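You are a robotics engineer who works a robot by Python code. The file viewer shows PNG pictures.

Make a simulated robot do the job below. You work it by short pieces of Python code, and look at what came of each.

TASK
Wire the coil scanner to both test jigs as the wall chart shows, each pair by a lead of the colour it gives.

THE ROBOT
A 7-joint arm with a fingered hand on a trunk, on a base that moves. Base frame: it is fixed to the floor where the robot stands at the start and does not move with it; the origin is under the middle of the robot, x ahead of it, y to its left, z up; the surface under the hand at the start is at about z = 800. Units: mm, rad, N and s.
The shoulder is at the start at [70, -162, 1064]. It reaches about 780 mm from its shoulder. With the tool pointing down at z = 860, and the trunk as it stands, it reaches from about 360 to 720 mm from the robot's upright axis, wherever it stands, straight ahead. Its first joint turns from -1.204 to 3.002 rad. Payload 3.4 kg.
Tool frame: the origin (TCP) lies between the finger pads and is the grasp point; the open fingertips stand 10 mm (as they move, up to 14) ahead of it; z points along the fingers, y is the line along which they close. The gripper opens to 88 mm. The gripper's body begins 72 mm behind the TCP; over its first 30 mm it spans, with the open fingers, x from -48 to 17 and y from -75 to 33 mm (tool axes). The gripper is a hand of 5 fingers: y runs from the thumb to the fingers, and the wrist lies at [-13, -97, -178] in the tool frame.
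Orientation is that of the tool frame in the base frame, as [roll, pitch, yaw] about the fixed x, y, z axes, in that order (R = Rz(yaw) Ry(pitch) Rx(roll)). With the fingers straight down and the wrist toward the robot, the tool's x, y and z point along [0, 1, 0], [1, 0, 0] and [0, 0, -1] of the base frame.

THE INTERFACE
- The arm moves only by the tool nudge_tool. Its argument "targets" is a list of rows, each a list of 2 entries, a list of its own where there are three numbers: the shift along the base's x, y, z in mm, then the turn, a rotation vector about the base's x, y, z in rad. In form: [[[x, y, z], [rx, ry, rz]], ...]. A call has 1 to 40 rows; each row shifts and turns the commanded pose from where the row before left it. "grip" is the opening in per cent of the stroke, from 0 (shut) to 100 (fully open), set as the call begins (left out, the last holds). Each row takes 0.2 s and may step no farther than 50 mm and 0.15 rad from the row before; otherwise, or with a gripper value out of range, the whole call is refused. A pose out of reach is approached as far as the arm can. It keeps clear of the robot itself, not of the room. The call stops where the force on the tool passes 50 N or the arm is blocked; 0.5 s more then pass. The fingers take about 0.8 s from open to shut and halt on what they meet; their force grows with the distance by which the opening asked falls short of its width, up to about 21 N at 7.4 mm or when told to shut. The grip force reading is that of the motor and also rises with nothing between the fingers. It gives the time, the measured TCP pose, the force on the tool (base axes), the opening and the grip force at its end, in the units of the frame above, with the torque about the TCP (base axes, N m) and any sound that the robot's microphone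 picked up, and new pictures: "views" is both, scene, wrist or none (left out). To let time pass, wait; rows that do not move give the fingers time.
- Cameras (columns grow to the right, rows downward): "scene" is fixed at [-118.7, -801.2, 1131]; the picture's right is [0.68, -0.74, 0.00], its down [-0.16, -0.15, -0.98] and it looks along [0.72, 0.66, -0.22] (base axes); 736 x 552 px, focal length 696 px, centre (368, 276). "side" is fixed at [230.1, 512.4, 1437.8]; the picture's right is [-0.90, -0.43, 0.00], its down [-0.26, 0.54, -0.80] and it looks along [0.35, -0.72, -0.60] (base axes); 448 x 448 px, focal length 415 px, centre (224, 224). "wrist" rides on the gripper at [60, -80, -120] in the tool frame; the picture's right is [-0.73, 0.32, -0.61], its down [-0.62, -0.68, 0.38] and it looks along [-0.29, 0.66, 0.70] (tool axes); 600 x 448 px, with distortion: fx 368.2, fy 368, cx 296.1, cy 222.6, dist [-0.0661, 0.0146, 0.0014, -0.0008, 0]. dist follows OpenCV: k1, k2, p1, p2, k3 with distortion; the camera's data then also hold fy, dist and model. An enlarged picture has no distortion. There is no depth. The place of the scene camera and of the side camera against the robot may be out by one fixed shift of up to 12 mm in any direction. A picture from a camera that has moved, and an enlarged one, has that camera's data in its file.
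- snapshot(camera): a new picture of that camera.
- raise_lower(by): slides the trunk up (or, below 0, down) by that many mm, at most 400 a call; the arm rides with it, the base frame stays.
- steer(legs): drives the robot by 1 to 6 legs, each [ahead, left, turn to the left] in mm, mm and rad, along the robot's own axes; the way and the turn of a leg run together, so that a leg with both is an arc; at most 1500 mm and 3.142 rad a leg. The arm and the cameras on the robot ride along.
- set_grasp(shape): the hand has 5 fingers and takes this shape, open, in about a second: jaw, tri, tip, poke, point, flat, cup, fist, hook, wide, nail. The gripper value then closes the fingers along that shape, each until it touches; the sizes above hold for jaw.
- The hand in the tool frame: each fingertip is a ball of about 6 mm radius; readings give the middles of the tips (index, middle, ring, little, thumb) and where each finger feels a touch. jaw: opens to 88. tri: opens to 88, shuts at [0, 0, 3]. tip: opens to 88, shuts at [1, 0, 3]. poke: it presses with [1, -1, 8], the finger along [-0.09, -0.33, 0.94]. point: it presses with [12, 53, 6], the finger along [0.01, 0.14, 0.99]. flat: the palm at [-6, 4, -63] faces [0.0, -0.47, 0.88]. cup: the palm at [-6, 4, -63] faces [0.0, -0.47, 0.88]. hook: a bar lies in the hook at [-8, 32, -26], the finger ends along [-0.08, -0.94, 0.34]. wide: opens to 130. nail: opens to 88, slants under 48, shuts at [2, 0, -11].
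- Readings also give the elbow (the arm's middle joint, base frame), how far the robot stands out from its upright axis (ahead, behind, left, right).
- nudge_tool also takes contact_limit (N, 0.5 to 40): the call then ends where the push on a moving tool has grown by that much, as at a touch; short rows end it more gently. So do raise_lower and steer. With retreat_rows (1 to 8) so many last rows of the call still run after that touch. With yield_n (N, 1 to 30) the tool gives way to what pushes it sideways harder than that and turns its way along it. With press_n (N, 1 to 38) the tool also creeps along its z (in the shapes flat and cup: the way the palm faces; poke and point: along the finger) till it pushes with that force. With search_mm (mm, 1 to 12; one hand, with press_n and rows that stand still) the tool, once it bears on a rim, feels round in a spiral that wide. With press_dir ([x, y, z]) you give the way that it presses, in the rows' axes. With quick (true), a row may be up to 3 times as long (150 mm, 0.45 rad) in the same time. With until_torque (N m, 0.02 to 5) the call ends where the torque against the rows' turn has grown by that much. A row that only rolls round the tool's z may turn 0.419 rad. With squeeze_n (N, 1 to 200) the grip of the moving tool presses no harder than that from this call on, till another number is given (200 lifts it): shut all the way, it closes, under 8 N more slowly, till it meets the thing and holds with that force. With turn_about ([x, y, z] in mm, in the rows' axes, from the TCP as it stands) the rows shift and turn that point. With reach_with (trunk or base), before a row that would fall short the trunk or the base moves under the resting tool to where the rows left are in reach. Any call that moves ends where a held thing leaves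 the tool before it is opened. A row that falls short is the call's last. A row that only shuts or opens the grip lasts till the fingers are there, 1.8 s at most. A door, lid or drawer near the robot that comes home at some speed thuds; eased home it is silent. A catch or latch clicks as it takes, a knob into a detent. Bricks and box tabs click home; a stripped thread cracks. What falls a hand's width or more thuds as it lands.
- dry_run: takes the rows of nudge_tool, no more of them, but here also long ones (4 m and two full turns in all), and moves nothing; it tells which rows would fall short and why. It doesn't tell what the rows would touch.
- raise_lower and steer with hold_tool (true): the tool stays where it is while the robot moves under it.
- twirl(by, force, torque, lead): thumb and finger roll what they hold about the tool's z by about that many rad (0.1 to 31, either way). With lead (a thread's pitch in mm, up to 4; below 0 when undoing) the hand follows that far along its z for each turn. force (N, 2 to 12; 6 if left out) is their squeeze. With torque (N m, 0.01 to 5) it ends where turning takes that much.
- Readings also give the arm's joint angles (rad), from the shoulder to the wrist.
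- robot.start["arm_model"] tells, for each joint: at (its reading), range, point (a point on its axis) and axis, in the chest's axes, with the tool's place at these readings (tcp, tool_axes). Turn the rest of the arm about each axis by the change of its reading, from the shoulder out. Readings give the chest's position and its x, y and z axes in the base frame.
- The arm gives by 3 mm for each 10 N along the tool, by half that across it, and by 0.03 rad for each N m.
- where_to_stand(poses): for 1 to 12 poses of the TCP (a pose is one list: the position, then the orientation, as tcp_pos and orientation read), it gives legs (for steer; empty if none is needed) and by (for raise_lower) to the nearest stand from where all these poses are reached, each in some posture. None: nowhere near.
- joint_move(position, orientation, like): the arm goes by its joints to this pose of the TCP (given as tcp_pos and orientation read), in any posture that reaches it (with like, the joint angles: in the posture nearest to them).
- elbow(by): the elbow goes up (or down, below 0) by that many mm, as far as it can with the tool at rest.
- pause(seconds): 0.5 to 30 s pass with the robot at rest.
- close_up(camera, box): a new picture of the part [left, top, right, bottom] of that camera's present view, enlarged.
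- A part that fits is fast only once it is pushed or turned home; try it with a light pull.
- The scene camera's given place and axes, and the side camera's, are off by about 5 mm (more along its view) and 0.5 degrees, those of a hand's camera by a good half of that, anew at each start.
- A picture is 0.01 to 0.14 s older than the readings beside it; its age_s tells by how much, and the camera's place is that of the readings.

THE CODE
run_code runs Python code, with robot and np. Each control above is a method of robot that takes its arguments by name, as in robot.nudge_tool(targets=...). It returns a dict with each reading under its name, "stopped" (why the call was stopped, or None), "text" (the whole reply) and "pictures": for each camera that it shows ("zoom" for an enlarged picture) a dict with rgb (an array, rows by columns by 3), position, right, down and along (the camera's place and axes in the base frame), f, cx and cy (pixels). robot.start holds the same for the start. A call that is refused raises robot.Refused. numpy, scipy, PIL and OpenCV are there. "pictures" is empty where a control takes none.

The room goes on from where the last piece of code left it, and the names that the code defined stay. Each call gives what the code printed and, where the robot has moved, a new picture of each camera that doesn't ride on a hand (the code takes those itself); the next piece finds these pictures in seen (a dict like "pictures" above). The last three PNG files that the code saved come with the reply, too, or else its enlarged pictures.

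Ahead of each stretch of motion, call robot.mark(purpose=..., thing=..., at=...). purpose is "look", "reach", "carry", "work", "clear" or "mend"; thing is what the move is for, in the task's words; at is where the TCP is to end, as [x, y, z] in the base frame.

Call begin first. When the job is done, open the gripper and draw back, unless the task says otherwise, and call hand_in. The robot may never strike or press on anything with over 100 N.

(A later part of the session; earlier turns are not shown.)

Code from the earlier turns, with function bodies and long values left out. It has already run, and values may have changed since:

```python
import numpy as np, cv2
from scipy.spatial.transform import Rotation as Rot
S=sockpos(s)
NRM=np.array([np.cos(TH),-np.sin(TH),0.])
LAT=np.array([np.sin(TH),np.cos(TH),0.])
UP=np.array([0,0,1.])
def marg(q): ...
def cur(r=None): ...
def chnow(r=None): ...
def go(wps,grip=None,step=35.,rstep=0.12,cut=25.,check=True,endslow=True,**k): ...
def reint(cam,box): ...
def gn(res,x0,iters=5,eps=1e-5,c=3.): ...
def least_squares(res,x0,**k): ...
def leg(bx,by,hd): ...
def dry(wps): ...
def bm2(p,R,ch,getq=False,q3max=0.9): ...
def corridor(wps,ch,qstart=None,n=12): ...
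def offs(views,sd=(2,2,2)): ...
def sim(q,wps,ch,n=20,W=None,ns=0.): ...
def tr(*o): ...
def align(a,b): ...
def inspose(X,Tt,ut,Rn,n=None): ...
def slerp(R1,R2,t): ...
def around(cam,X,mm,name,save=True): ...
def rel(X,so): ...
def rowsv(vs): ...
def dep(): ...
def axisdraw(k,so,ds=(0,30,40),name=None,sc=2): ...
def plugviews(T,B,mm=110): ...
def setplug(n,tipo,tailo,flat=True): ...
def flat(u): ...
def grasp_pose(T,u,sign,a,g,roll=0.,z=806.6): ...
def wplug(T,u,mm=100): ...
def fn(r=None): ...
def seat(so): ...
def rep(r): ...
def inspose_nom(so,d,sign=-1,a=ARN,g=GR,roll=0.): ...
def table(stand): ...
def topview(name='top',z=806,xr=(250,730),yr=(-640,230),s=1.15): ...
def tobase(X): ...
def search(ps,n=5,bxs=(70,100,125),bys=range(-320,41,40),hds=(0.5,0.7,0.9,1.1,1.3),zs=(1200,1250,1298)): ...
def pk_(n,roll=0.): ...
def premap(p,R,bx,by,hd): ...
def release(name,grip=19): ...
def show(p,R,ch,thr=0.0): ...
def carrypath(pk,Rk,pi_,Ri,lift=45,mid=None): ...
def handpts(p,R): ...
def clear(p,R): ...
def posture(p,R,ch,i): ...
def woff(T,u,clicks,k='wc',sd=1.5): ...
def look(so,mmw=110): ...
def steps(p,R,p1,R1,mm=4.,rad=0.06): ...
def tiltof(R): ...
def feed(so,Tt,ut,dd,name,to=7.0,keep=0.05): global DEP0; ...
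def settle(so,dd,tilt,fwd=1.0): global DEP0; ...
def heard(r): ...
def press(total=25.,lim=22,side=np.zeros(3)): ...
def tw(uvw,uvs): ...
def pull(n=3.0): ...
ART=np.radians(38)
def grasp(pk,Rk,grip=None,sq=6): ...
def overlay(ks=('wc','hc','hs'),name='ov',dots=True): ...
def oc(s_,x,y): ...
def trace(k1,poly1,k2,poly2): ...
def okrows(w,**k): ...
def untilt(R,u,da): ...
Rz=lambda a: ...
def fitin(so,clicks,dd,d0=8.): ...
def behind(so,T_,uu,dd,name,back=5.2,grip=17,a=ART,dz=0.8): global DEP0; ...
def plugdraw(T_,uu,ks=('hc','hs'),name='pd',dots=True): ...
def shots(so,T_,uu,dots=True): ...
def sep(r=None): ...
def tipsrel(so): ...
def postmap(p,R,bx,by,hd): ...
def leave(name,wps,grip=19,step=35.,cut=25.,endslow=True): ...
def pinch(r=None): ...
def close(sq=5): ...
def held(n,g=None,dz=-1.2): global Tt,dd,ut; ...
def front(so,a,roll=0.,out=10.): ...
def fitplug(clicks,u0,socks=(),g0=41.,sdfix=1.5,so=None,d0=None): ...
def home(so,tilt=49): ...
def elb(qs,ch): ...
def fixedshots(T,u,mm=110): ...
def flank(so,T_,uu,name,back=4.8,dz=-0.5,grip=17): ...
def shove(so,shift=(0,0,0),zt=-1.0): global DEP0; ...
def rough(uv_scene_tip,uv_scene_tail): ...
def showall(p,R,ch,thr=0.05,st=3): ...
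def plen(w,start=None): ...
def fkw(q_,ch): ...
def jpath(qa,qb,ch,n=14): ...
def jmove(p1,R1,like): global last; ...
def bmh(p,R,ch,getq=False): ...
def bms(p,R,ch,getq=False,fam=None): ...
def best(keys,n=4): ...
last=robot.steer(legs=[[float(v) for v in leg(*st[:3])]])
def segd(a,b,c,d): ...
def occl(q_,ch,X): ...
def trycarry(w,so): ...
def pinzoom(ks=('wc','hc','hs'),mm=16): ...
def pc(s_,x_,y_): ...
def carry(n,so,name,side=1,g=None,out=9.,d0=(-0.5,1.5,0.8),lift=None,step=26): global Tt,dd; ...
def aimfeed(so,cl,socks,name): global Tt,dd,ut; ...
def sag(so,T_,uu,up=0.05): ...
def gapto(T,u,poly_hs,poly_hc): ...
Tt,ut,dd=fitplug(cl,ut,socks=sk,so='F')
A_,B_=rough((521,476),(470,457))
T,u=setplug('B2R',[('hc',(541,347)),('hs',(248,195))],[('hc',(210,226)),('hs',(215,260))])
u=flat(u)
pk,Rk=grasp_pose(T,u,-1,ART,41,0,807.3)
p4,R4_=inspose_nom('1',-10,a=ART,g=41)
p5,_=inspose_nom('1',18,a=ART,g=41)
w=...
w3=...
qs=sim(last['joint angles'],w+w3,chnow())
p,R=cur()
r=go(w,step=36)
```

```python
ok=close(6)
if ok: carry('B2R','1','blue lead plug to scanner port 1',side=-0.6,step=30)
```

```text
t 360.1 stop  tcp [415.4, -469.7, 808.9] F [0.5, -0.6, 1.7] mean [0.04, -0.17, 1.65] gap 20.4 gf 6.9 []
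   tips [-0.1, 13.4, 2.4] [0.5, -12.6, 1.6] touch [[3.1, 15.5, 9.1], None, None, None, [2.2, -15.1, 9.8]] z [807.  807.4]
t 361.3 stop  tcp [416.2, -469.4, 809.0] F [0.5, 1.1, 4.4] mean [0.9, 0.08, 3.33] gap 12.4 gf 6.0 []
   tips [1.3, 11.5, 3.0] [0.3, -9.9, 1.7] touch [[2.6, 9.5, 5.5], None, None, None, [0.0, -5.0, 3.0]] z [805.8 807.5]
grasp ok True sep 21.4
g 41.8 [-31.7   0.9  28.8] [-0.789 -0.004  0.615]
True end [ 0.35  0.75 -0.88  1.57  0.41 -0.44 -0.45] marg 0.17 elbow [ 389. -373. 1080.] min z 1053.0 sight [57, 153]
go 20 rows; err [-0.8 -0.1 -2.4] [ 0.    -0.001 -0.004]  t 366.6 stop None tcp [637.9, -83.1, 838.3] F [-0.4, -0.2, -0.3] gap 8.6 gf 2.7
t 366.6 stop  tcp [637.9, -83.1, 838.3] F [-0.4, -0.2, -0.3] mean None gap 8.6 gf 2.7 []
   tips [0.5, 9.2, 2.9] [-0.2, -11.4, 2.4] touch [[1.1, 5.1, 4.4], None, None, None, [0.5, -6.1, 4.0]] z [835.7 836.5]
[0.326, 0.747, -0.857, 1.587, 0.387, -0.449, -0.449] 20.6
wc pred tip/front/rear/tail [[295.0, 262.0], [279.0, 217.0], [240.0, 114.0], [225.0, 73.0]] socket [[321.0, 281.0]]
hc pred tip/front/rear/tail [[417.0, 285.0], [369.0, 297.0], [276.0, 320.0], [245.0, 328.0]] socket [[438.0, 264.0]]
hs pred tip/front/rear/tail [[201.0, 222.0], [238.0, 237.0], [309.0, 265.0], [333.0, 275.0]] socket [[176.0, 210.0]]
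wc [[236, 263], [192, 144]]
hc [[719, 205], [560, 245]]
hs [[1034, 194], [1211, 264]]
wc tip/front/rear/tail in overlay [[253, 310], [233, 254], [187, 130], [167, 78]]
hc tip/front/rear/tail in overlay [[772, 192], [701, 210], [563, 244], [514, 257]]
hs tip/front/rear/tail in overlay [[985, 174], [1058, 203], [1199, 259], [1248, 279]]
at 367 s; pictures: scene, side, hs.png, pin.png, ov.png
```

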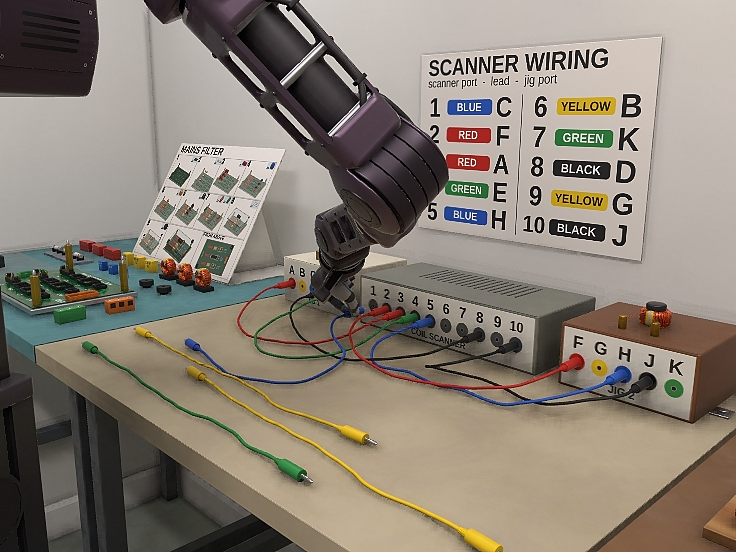

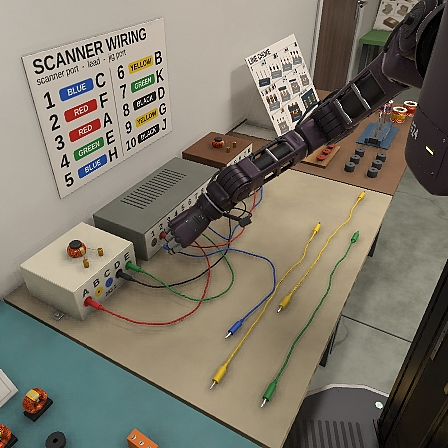

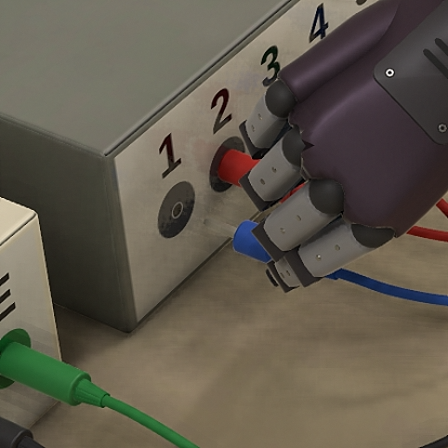

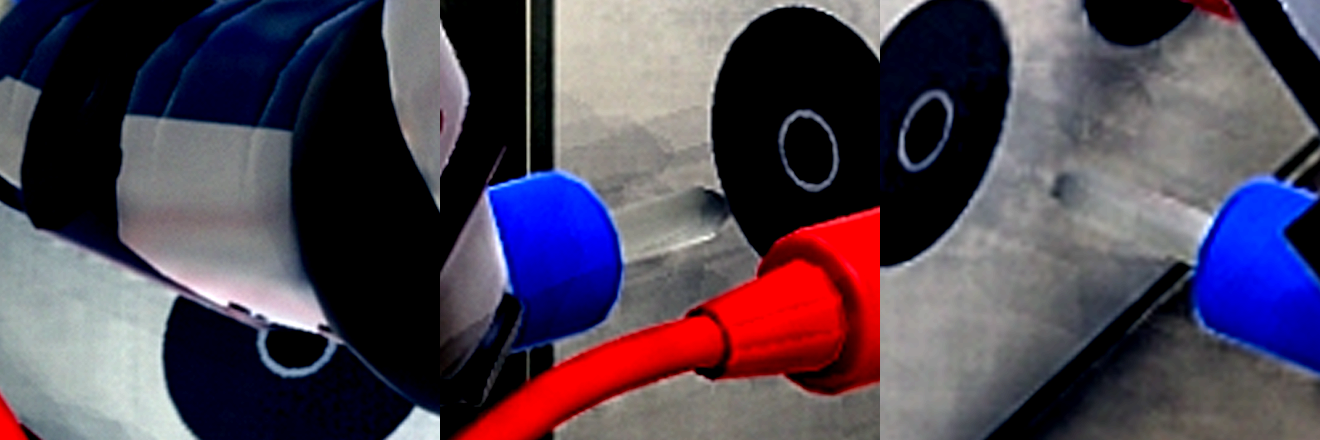

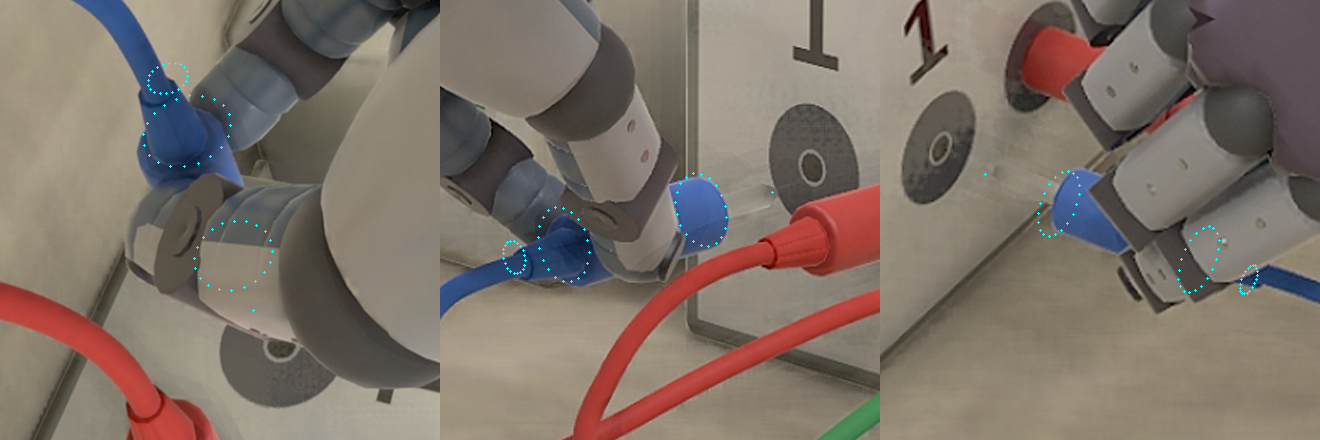

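```python
cl=[pc(0,728,203),pc(0,1052,183),oc(56.5,159,98),oc(46,181,146),oc(56.5,524,266),oc(46,570,250),('hs','r0',np.array([390,73.])),('hs','r1',np.array([442,128.]))]
aimfeed('1',cl,[('wc','1',pc(0,296,340)[2])],'blue lead plug into scanner port 1')
```

```text
tip [-31.2  -0.3  30.1] axis [-0.798  0.024  0.602] g 41.5 pinch off axis [-0.   0.5  2.1] off [-1.5  1.5  0.6] res [-0.3  0.1 -0.3 -0.3 -0.3 -0.7 -0.4  0.3 -0.1 -1.1  0.8 -0.1  0.2  2.6  0.6  2.6 -0.1 -0.6]
tip rel. hole (in, left, up) [-10.28  -1.61  -1.88] sd [0.4  0.42 0.34] axis left/up 0.024 0.017 sd [0.008 0.01 ]
t 369.0 stop stopped in row 8: the force on the tool changed by as much a tcp [653.7, -82.2, 840.7] F [-0.8, -0.4, 0.8] mean None gap 6.6 gf 4.1 []
   tips [1.0, 9.9, 3.8] [0.9, -9.7, 2.4] touch [[2.0, 6.4, 5.5], None, None, None, [2.7, -5.5, 4.3]] z [837.1 838.2]
depth 5.4
[-36.5   0.7   2. ]
wc [[278, 337], [246, 273], [175, 129], [146, 69]]
hc [[808, 174], [724, 200], [562, 250], [504, 268]]
hs [[947, 154], [1034, 191], [1200, 263], [1259, 289]]
at 369 s; pictures: scene, side, pd.png
```

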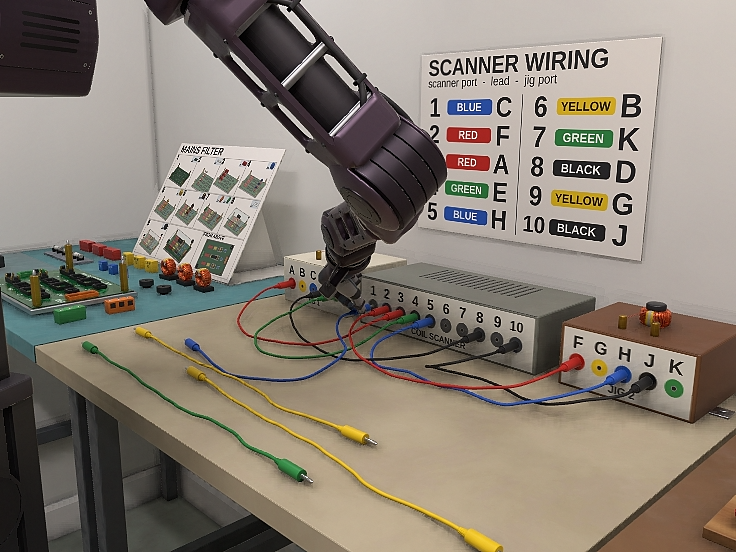

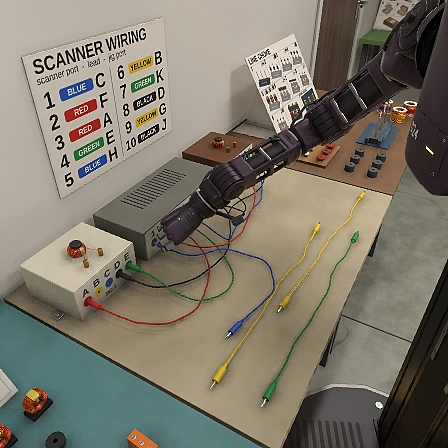

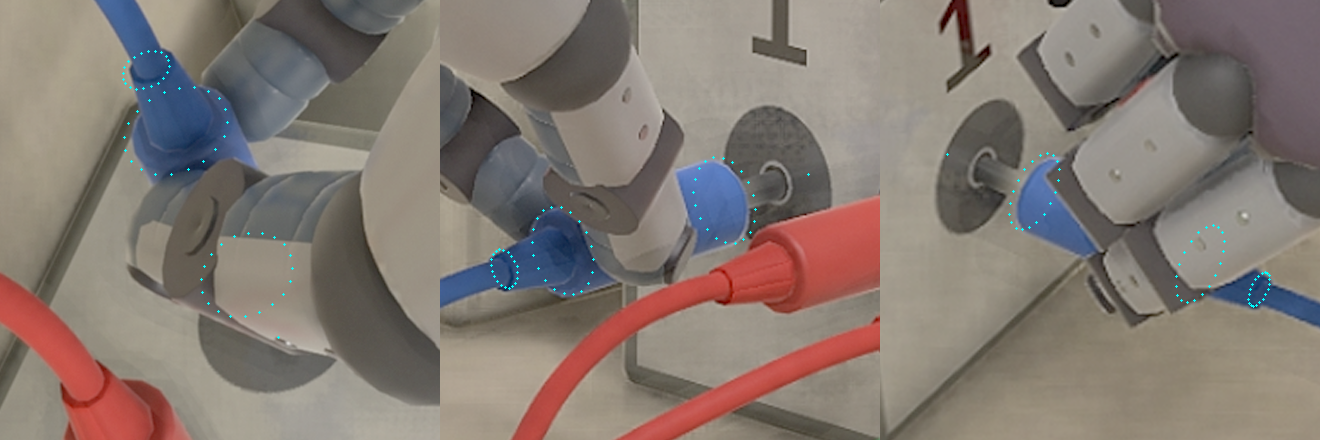

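```python
cl=[oc(56.5,152,65),oc(46,182,128),oc(16,719,204),oc(56.5,501,269),oc(46,561,250),oc(16,1040,195),oc(56.5,1262,290)]
T_,uu=sag('1',*fitin('1',cl,dd),up=0.06)
flank('1',T_,uu,'blue lead plug in scanner port 1',grip=16,back=5.2,dz=-0.7); shots('1',T_,uu)
```

```text
depth, left, up [ 5.39  -0.002  0.038] res [-1.1  0.4 -1.6 -0.8  0.6 -2.  -0.3 -1.6 -0.9 -1.  -0.8 -1.1 -0.2 -0.7 -0.   0.2] shoulder [-40.58   0.1   -1.55] boot [-44.58   0.11  -1.7 ]
t 370.8 stop  tcp [644.6, -81.1, 835.4] F [0.5, -0.2, 0.5] mean None gap 12.5 gf 0.0 []
   tips [0.4, 13.1, 4.2] [0.4, -13.9, 3.6] touch None z [831.8 832.4]
err [0.8 0.7 0.4] tips [-44.7   0.7  -3.6] want [-45.73   0.07  -3.44]
wc [[271, 339], [243, 274], [181, 129], [156, 70]]
hc [[808, 171], [724, 199], [562, 252], [504, 271]]
hs [[947, 151], [1034, 190], [1200, 265], [1259, 292]]
at 371 s; pictures: scene, side, pd.png
```

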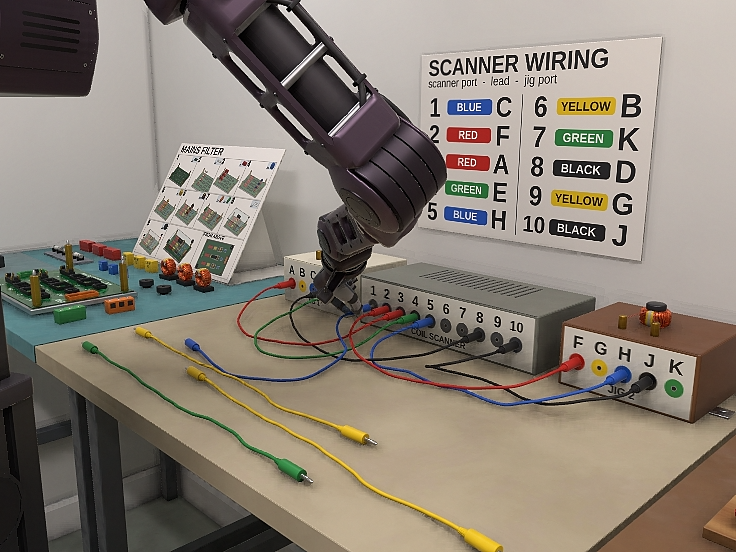

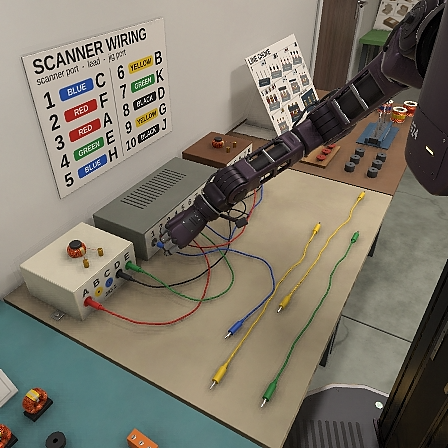

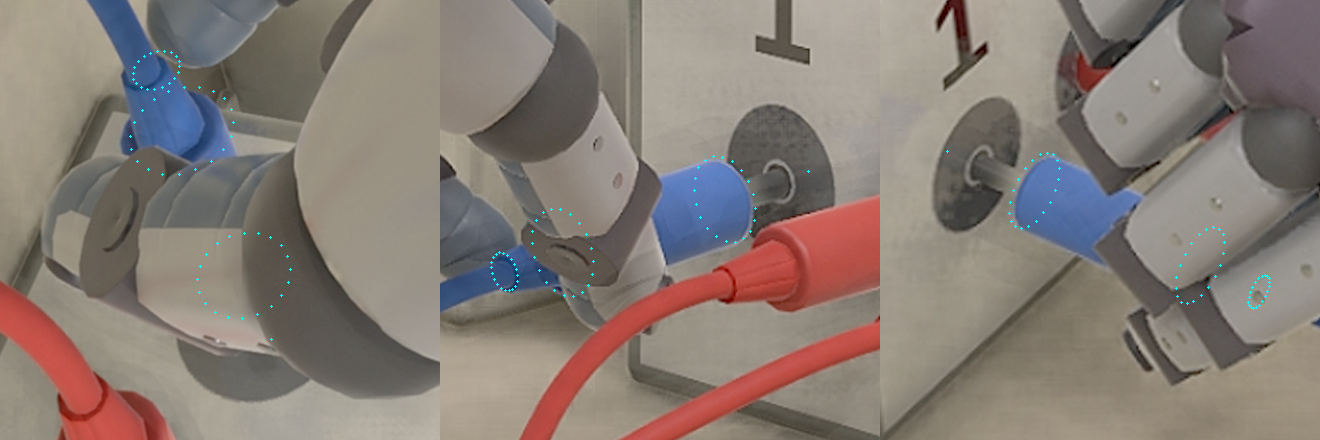

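```python
s_=shove('1',(0,0,0),zt=-0.6); seat('1')
A_,B_=rough((184,341),(200,349)); print(A_,B_); plugviews(A_,B_,mm=120)
```

```text
t 371.9 stop  tcp [644.4, -81.6, 835.1] F [-0.7, 0.1, 0.5] mean [-0.15, -0.16, 0.19] gap 0.0 gf 3.7 []
   tips [1.4, 8.7, 3.9] [0.1, -7.4, 3.0] touch [[0.0, 4.0, 3.9], None, None, None, [-1.1, -2.5, 4.3]] z [831.1 832.7]
16.1 [-45.4   1.2  -3.8]
t 373.5 stop  tcp [658.5, -81.4, 837.3] F [-16.1, 1.7, -0.7] mean None gap 0.4 gf 7.0 ['heard: snap']
   tips [1.8, 7.4, 4.1] [2.6, -6.6, 3.3] touch [[1.3, 5.5, 3.9], None, None, None, [2.1, -4.7, 3.9]] z [832.9 833.1]
14.0 [-32.4   2.1  -2.7] -16.2 True
t 375.8 stop  tcp [654.0, -83.5, 837.7] F [2.4, 1.0, -1.0] mean [1.32, -0.17, -0.93] gap 0.0 gf 7.3 []
   tips [1.1, 6.6, 3.6] [-0.3, -6.2, 2.8] touch [[0.2, 4.2, 3.4], None, None, None, [-1.6, -2.5, 3.5]] z [834.2 835.7]
pull 2.3 depth 11.6
[431.218  59.674 806.5  ] [426.145  11.763 806.5  ]
hc [[319.0, 253.0], [423.0, 305.0]]
hs [[182.0, 283.0], [266.0, 173.0]]
at 376 s; pictures: scene, side, seat.png, hc.png, hs.png
```

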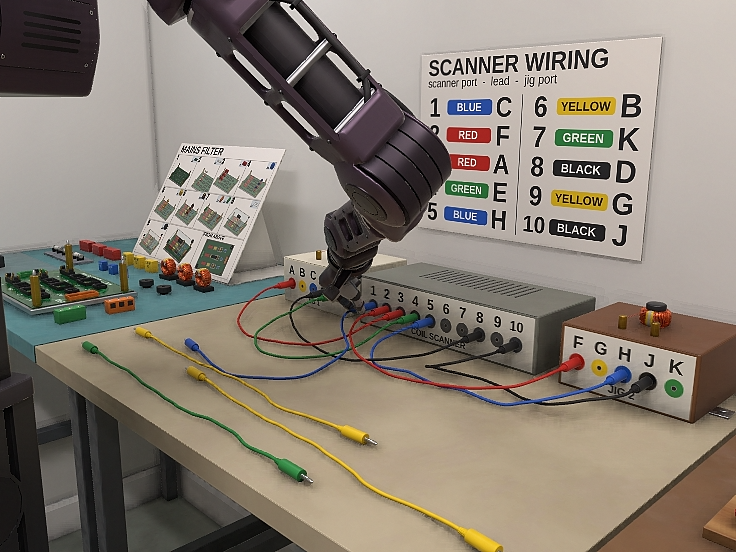

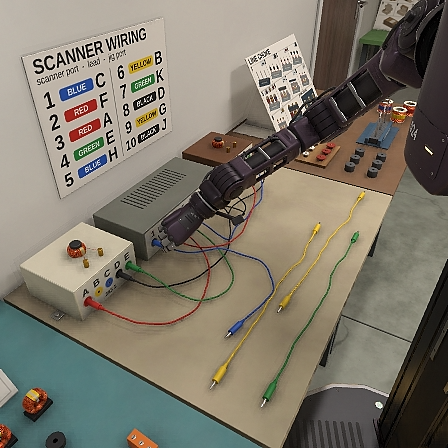

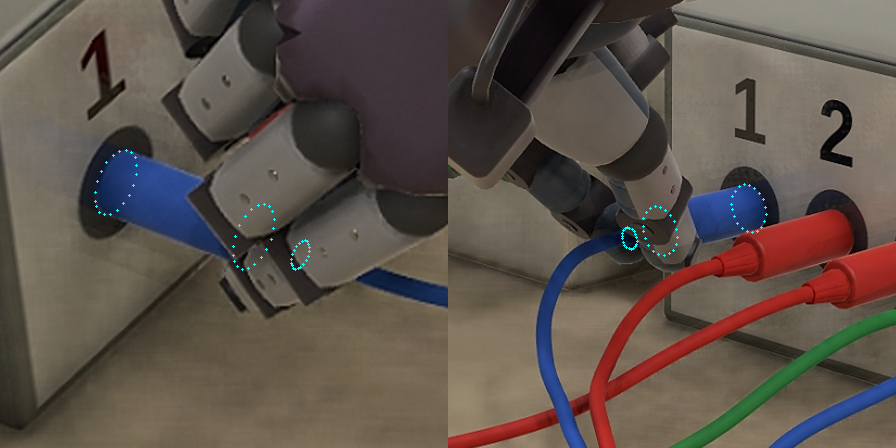

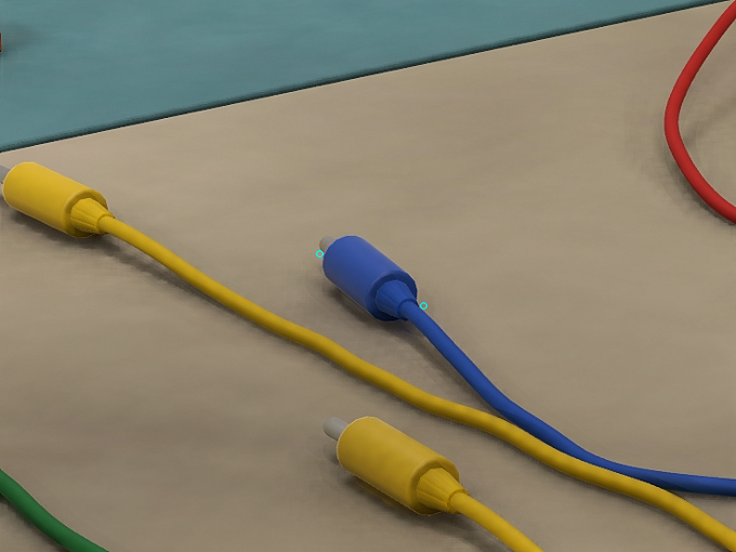

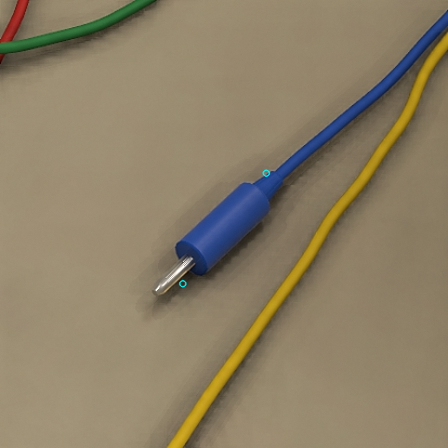

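```python
T,u=setplug('B2L',[('hc',(321,241)),('hs',(155,293))],[('hc',(407,309)),('hs',(277,175))]); u=flat(u); print(u)
gapto(T,u,[(240,355),(272,308),(305,260),(335,212),(375,163)],[(110,225),(190,275),(260,318),(320,345),(400,388),(490,425),(570,465)])
pk,Rk=grasp_pose(T,u,-1,ART,41,0,807.3); print(bms(pk,Rk,chnow(),True),pk+Rk@[60,-80,-120])
p,R=cur(); p4,R4_=inspose_nom('C',-10,a=ART,g=41); p5,_=inspose_nom('C',18,a=ART,g=41)
w=[(p-NRM*6+UP*16,R),(p-NRM*55+UP*45+LAT*15,slerp(R,Rk,0.15)),(pk+[35,-20,54],slerp(R,Rk,0.88)),(pk+[0,-2,32],Rk),(pk+[0,0,3.5],Rk)]
w3=[(pk,Rk),(pk+[0,0,14],Rk),(pk+[20,5,50],slerp(Rk,R4_,0.15)),(p4-NRM*52+UP*22,slerp(Rk,R4_,0.88)),(p4,R4_),(p5,R4_)]
qs=sim(last['joint angles'],w+w3,chnow()); print(np.c_[qs[::20].round(2),elb(qs[::20],chnow()).round(0)]); print(okrows(w+w3[:1]),okrows(w+w3,step=49,rstep=0.148), occl(qs[-21],chnow(),S['C']))
```

```text
B2L [436.5  66.6 806.8] [0.2 0.2] [422.3  11.7 806.9] [0.4 0.4] len 56.7
[0.25  0.968 0.   ]
(240, 355) [407.  73. 804.] 0.0
(272, 308) [406.  53. 802.] 0.0
(305, 260) [404.  33. 802.] 0.0
(335, 212) [403.  12. 802.] 0.0
(375, 163) [399.  -9. 803.] 0.0
s, lateral (thumb side +), z
[[  1. -30. 804.]
 [ 21. -26. 802.]
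 [ 41. -23. 802.]
 [ 61. -19. 802.]
 [ 83. -17. 803.]]
(np.float64(0.6315490726081254), array([ 0.57 ,  0.618, -1.32 ,  1.503,  1.761, -0.782, -2.37 ])) [ 473.098 -112.072  867.409]
[[   0.39    0.74   -0.9     1.52    0.45   -0.41   -0.48  398.   -368.   1081.  ]
 [   0.38    0.77   -0.88    1.6     0.44   -0.47   -0.46  398.   -376.   1085.  ]
 [   0.42    0.89   -1.      1.8     0.56   -0.47   -0.56  404.   -399.   1110.  ]
 [   0.91    0.79   -1.71    1.71    2.     -0.48   -2.25  472.   -345.   1150.  ]
 [   0.87    0.69   -1.72    1.64    2.     -0.56   -2.36  470.   -318.   1130.  ]
 [   0.8     0.64   -1.68    1.52    2.04   -0.58   -2.47  460.   -308.   1112.  ]
 [   0.79    0.63   -1.68    1.5     2.04   -0.58   -2.48  458.   -306.   1110.  ]
 [   0.83    0.65   -1.7     1.56    2.02   -0.57   -2.42  464.   -311.   1118.  ]
 [   0.96    0.72   -1.81    1.73    1.88   -0.34   -2.06  480.   -323.   1149.  ]
 [   1.42    0.26   -2.52    1.54    2.83    0.65   -1.71  521.   -176.   1229.  ]
 [   1.34    0.21   -2.5     1.28    2.92    0.57   -1.65  511.   -163.   1205.  ]
 [   1.32    0.21   -2.48    1.15    2.86    0.46   -1.62  510.   -165.   1199.  ]]
True True [69, 137]
at 376 s; pictures: scene, side
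```

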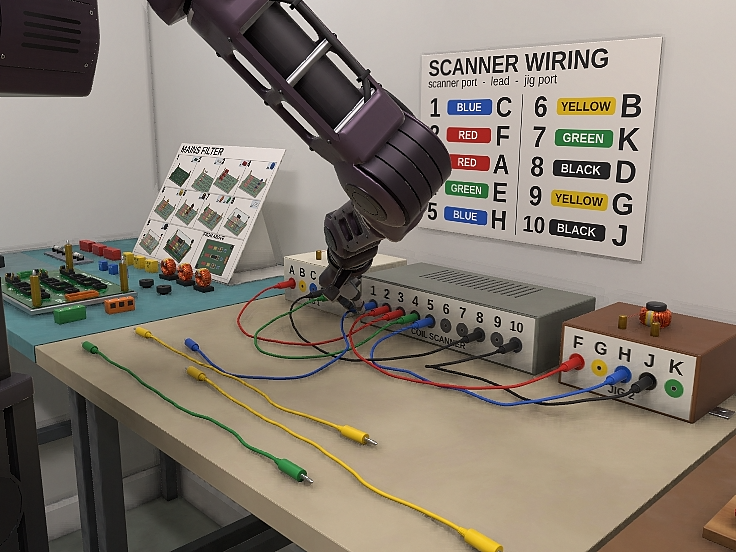

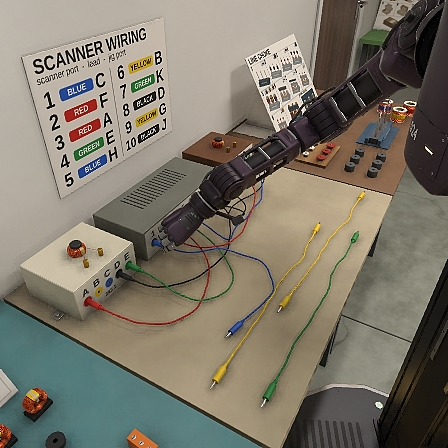

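```python
def route(head,tail,after,n=60,seed=0,q=None,start=None,zr=(45,70),show_=4):
    """one free mid waypoint between head and tail; least joint travel, wrist kept unwound"""
    rng=np.random.default_rng(seed); q=last['joint angles'] if q is None else q; a_,b_=head[-1],tail[0]; out=[]
    for i in range(n):
        t=rng.uniform(0.2,0.8); tr_=np.clip(t+rng.normal(0,0.3),0,1); pos=a_[0]*(1-t)+b_[0]*t+rng.normal(0,1,3)*[20,20,0]; pos[2]=max(a_[0][2],b_[0][2])+rng.uniform(0,25); pos[0]=min(pos[0],600)
        mid=(pos,Rot.from_rotvec(rng.normal(0,0.07,3)).as_matrix()@slerp(a_[1],b_[1],tr_)); w=head+[mid]+tail
        qs=sim(q,w+after,chnow(),n=8); trav=np.abs(np.diff(qs,axis=0)).sum()
        out.append((trav+plen(w)/100+8*max(0,0.02-marg(qs).min())+3*max(0,abs(qs[-1][4])-1.2),w,qs,trav))
    out.sort(key=lambda t:t[0])
    for o in out[:show_]: print(round(o[0],1),round(o[3],1),round(plen(o[1])),marg(o[2]).min().round(2),o[2][8*len(o[1])].round(2),o[2][-1].round(2),okrows(o[1]))
    return out
pk=pk+np.cross(u,UP)*1.5
head=[(p-NRM*6+UP*16,R),(p-NRM*42+UP*40+LAT*8,R)]; tail=[(pk+[6,-4,42],slerp(R,Rk,0.97)),(pk+[0,0,3.5],Rk)]
w3=[(pk+[0,0,14],Rk),(pk+[20,5,50],slerp(Rk,R4_,0.15)),(p4-NRM*52+UP*22,slerp(Rk,R4_,0.88)),(p4,R4_),(p5,R4_)]
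o=route(head,tail,w3)
```

```text
18.8 13.8 498 0.62 [ 0.65  0.64 -1.44  1.51  1.84 -0.72 -2.38] [ 0.58  0.29 -0.87  1.15  0.36 -0.53 -0.58] True
19.0 14.0 498 0.62 [ 0.65  0.64 -1.44  1.51  1.85 -0.71 -2.39] [ 0.58  0.29 -0.87  1.15  0.36 -0.53 -0.57] True
19.2 14.2 499 0.61 [ 0.67  0.64 -1.46  1.51  1.86 -0.7  -2.39] [ 0.59  0.3  -0.89  1.15  0.36 -0.52 -0.56] True
19.2 14.3 494 0.61 [ 0.67  0.64 -1.47  1.51  1.86 -0.7  -2.39] [ 0.59  0.3  -0.89  1.15  0.35 -0.52 -0.56] True
at 376 s; pictures: scene, side
```

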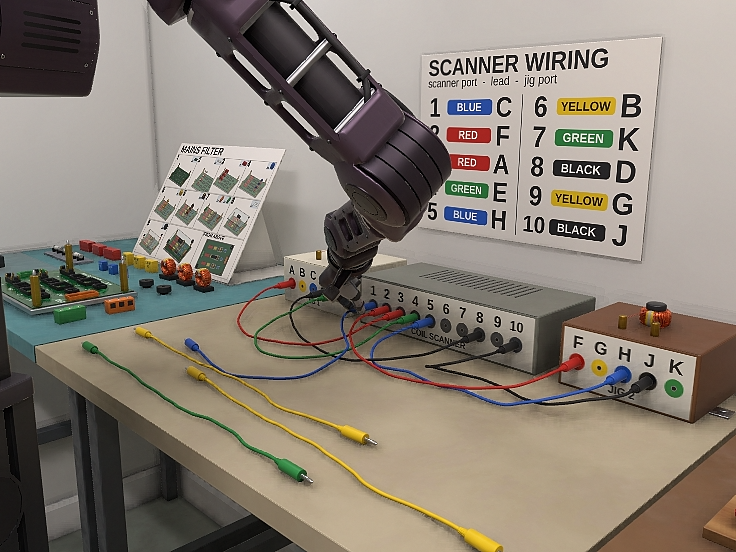

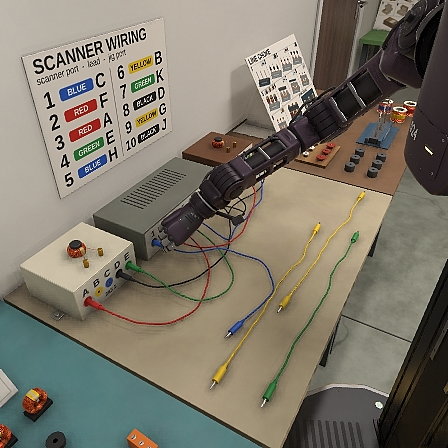

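```python
w=o[0][1]
release('blue lead plug in scanner port 1',grip=17)
p,R=cur(); w[0]=(p-NRM*6+UP*16,R)
robot.mark(purpose='reach',thing='second blue lead, left plug',at=pk.round(1).tolist())
r=go(w,step=36); rep(r); print(r['joint angles'],r['elbow'])
seat('1'); wplug(T,u); fixedshots(T,u)
```

```text
t 377.1 stop  tcp [653.2, -84.2, 839.7] F [-0.6, 0.1, 0.6] mean [0.84, -0.33, -0.17] gap 16.4 gf 0.0 []
   tips [-0.2, 14.2, 4.3] [-0.1, -13.6, 2.5] touch None z [836.4 837.8]
go 17 rows; err [-0.3  0.3 -1.2] [ 0.006  0.006 -0.006]  t 381.0 stop None tcp [427.1, 25.2, 812.1] F [0.2, 0.5, -0.5] gap 16.3 gf 0.1
t 381.0 stop  tcp [427.1, 25.2, 812.1] F [0.2, 0.5, -0.5] mean None gap 16.3 gf 0.1 []
   tips [-0.2, 14.2, 4.3] [-0.1, -13.6, 2.5] touch None z [809.  810.1]
[0.628, 0.632, -1.412, 1.504, 1.84, -0.726, -2.396] [433.2, -316.8, 1086.3]
[[333.0, 306.0], [316.0, 260.0], [277.0, 156.0], [262.0, 114.0]]
at 381 s; pictures: scene, side, seat.png, wc.png, fx.png
```

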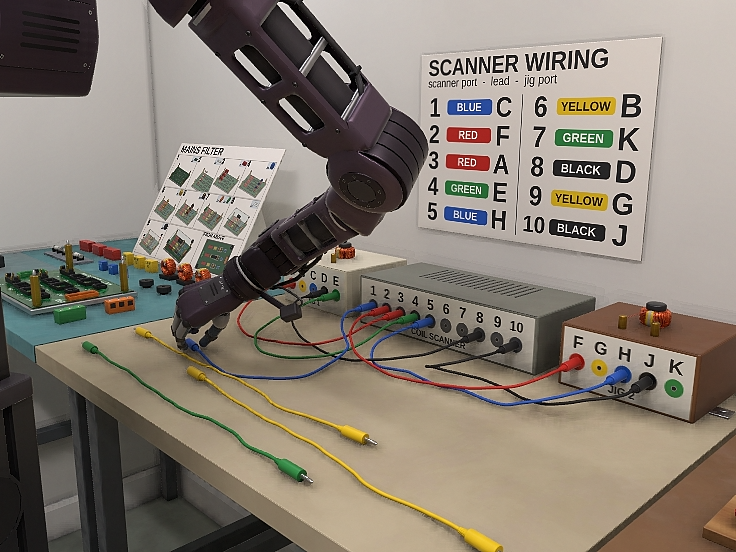

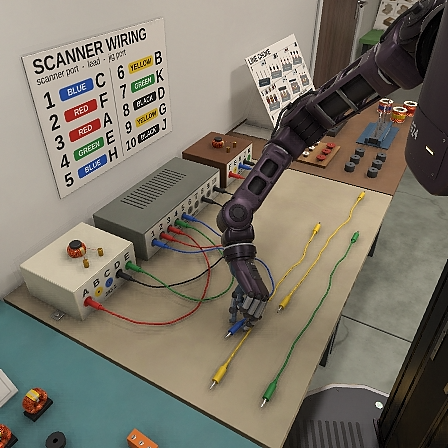

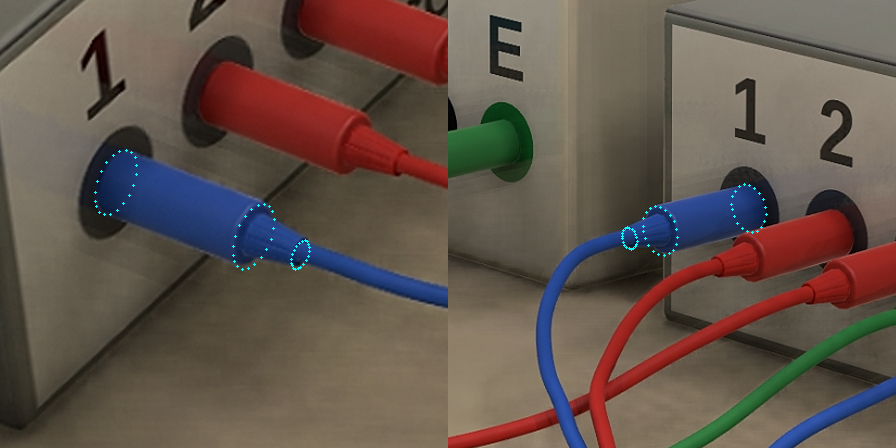

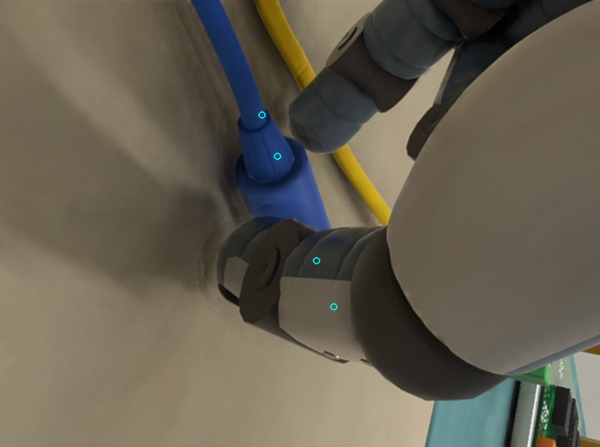

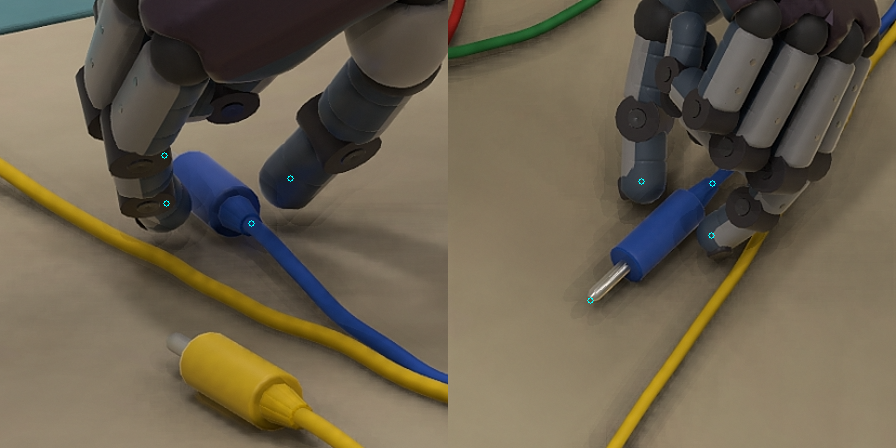

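```python
ok=close(6)
def carrypath(so,side,out=9.,mid=None,t1=0.15,t2=0.88):
    p,R=cur(); pi_,Ri=front(so,ART,out=out); h_=flat(pi_-p)
    w=[(p+[0,0,14],R),(p+h_*20+UP*48,slerp(R,Ri,t1))]+([mid] if mid else [])+[(pi_-NRM*50+UP*22+LAT*20*side,slerp(R,Ri,t2)),(pi_-NRM*16+UP*3,Ri),(pi_,Ri)]
    return w
u=held('B2L')
for side,t1,t2 in ((0,0.15,0.88),(0,0.3,0.95),(-0.5,0.4,0.97)): trycarry(carrypath('C',side,t1=t1,t2=t2),'C')
```

```text
t 382.1 stop  tcp [426.2, 25.6, 809.6] F [-0.4, -0.2, 4.0] mean [-0.24, -0.67, 4.17] gap 13.1 gf 0.0 []
   tips [0.1, 12.9, 3.6] [-1.3, -14.1, 3.0] touch [[1.8, 14.4, 9.8], None, None, None, [1.7, -17.6, 11.0]] z [806.8 808. ]
t 383.3 stop  tcp [426.6, 26.4, 810.5] F [-0.4, 0.6, 3.7] mean [-1.68, -0.1, 4.34] gap 3.1 gf 5.7 []
   tips [-0.3, 10.1, 5.0] [0.1, -9.2, 2.8] touch [[0.8, 7.1, 6.1], None, None, None, [0.0, -4.2, 3.9]] z [806.9 808.2]
grasp ok True sep 19.3
g 38.8 [-30.    0.8  28.7] [-0.784  0.002  0.621]
True end [ 0.48  0.28 -0.79  1.27  0.25 -0.6  -0.57] marg 0.6 elbow [ 393. -231. 1040.] min z 1033.0 sight [38, 134]
True end [ 0.46  0.27 -0.75  1.27  0.26 -0.6  -0.61] marg 0.6 elbow [ 389. -229. 1037.] min z 1027.0 sight [36, 134]
True end [ 0.46  0.26 -0.74  1.27  0.26 -0.6  -0.63] marg 0.6 elbow [ 387. -228. 1036.] min z 1023.0 sight [35, 134]
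at 383 s; pictures: scene, side
```

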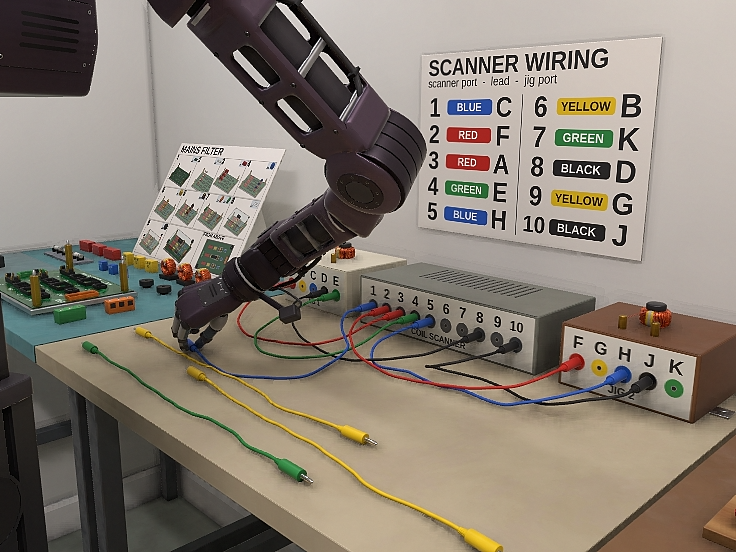

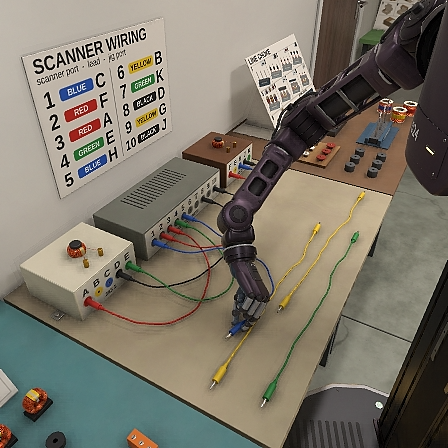

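```python
carry('B2L','C','blue lead plug to jig 1 socket C',side=0,g=40,out=10,d0=(-1,1.8,0.8))
```

```text
g 40 [-31.    0.8  29.4] [-0.784  0.002  0.621]
True end [ 0.47  0.29 -0.79  1.29  0.25 -0.6  -0.57] marg 0.6 elbow [ 393. -234. 1040.] min z 1033.0 sight [36, 137]
go 16 rows; err [ 0.9 -0.6 -1.9] [-0.007  0.008 -0.003]  t 387.0 stop None tcp [649.0, 66.2, 839.5] F [1.6, 0.0, -0.7] gap 1.4 gf 2.5
t 387.0 stop  tcp [649.0, 66.2, 839.5] F [1.6, 0.0, -0.7] mean None gap 1.4 gf 2.5 []
   tips [0.4, 9.9, 4.4] [-0.3, -10.1, 2.9] touch [[1.3, 6.3, 5.0], None, None, None, [1.3, -6.1, 4.0]] z [835.7 837.5]
[0.48, 0.29, -0.801, 1.286, 0.253, -0.611, -0.553] 20.0
wc pred tip/front/rear/tail [[296.0, 268.0], [280.0, 223.0], [242.0, 121.0], [228.0, 81.0]] socket [[321.0, 280.0]]
hc pred tip/front/rear/tail [[418.0, 284.0], [371.0, 294.0], [280.0, 312.0], [250.0, 318.0]] socket [[435.0, 267.0]]
hs pred tip/front/rear/tail [[201.0, 213.0], [238.0, 230.0], [308.0, 262.0], [332.0, 273.0]] socket [[177.0, 203.0]]
wc [[236, 263], [192, 144]]
hc [[724, 207], [552, 242]]
hs [[1037, 191], [1205, 269]]
wc tip/front/rear/tail in overlay [[253, 309], [232, 254], [187, 130], [168, 78]]
hc tip/front/rear/tail in overlay [[774, 197], [701, 212], [562, 240], [512, 250]]
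hs tip/front/rear/tail in overlay [[987, 167], [1059, 201], [1197, 265], [1247, 288]]
at 387 s; pictures: scene, side, hs.png, pin.png, ov.png
```

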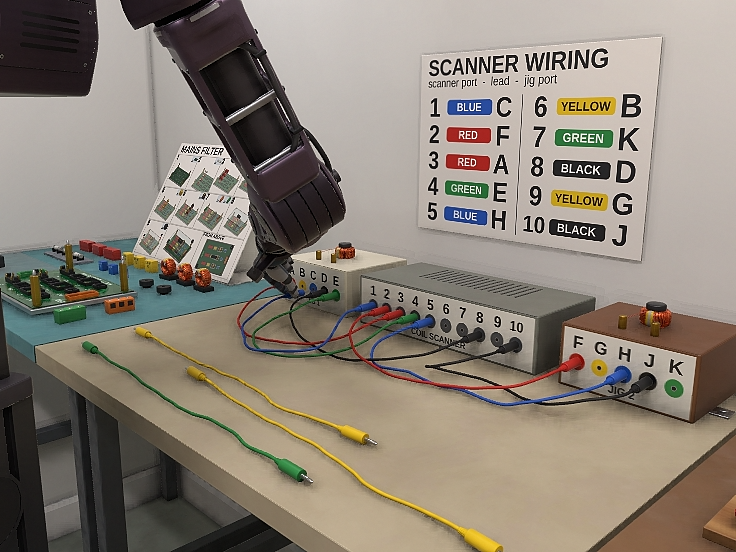

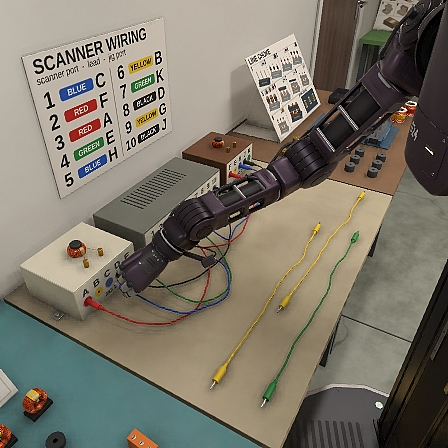

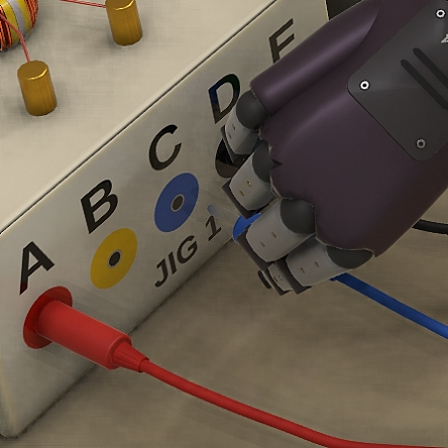

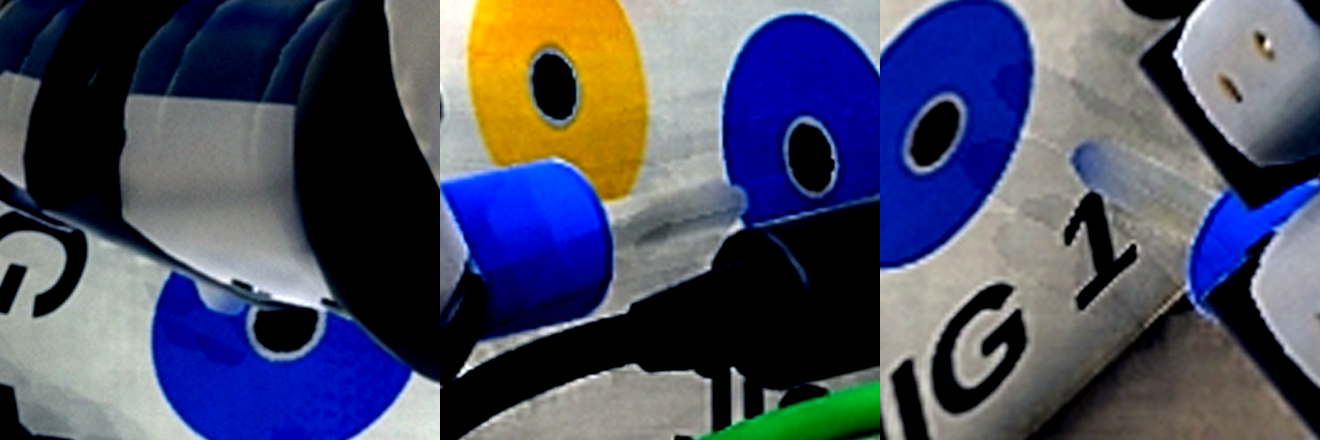

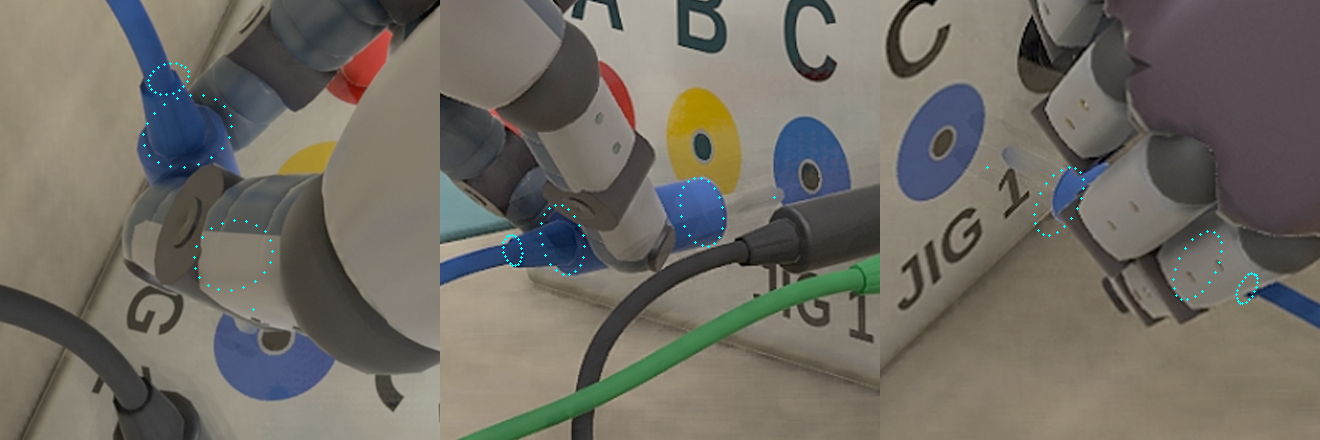

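```python
cl=[pc(0,746,199),pc(0,1073,152),pc(0,229,305),oc(56.5,161,87),oc(46,183,141),oc(56.5,514,252),oc(46,565,240),('hs','r0',np.array([365,85.])),('hs','r1',np.array([421,143.]))]
aimfeed('C',cl,[('wc','C',pc(0,286,324)[2])],'blue lead plug into jig 1 socket C')
```

```text
tip [-30.2  -2.4  30.5] axis [-0.795 -0.031  0.606] g 40.3 pinch off axis [0.1 1.4 2.1] off [-1.7  1.7  1.4] res [ 0.1  0.1  0.2  0.   0.3 -0.1  0.4 -0.2 -0.9 -0.3  0.3 -0.5  0.4 -0.   0.3  1.5  0.3  1.8 -0.6 -0.4]
tip rel. hole (in, left, up) [-9.82 -4.16 -0.85] sd [0.36 0.33 0.28] axis left/up -0.036 0.012 sd [0.006 0.007]
t 389.2 stop stopped in row 7: the force on the tool changed by as much a tcp [665.0, 67.7, 839.3] F [-0.3, 0.1, -0.3] mean None gap 1.1 gf 3.2 []
   tips [0.4, 9.9, 4.4] [-0.3, -10.1, 2.9] touch [[1.6, 5.6, 4.5], None, None, None, [0.9, -5.4, 4.2]] z [835.5 837.3]
depth 6.1
[-34.3   1.    1.5]
wc [[269, 340], [242, 275], [182, 128], [157, 67]]
hc [[810, 180], [725, 203], [561, 246], [502, 262]]
hs [[949, 144], [1035, 187], [1199, 270], [1257, 299]]
at 389 s; pictures: scene, side, pd.png
```

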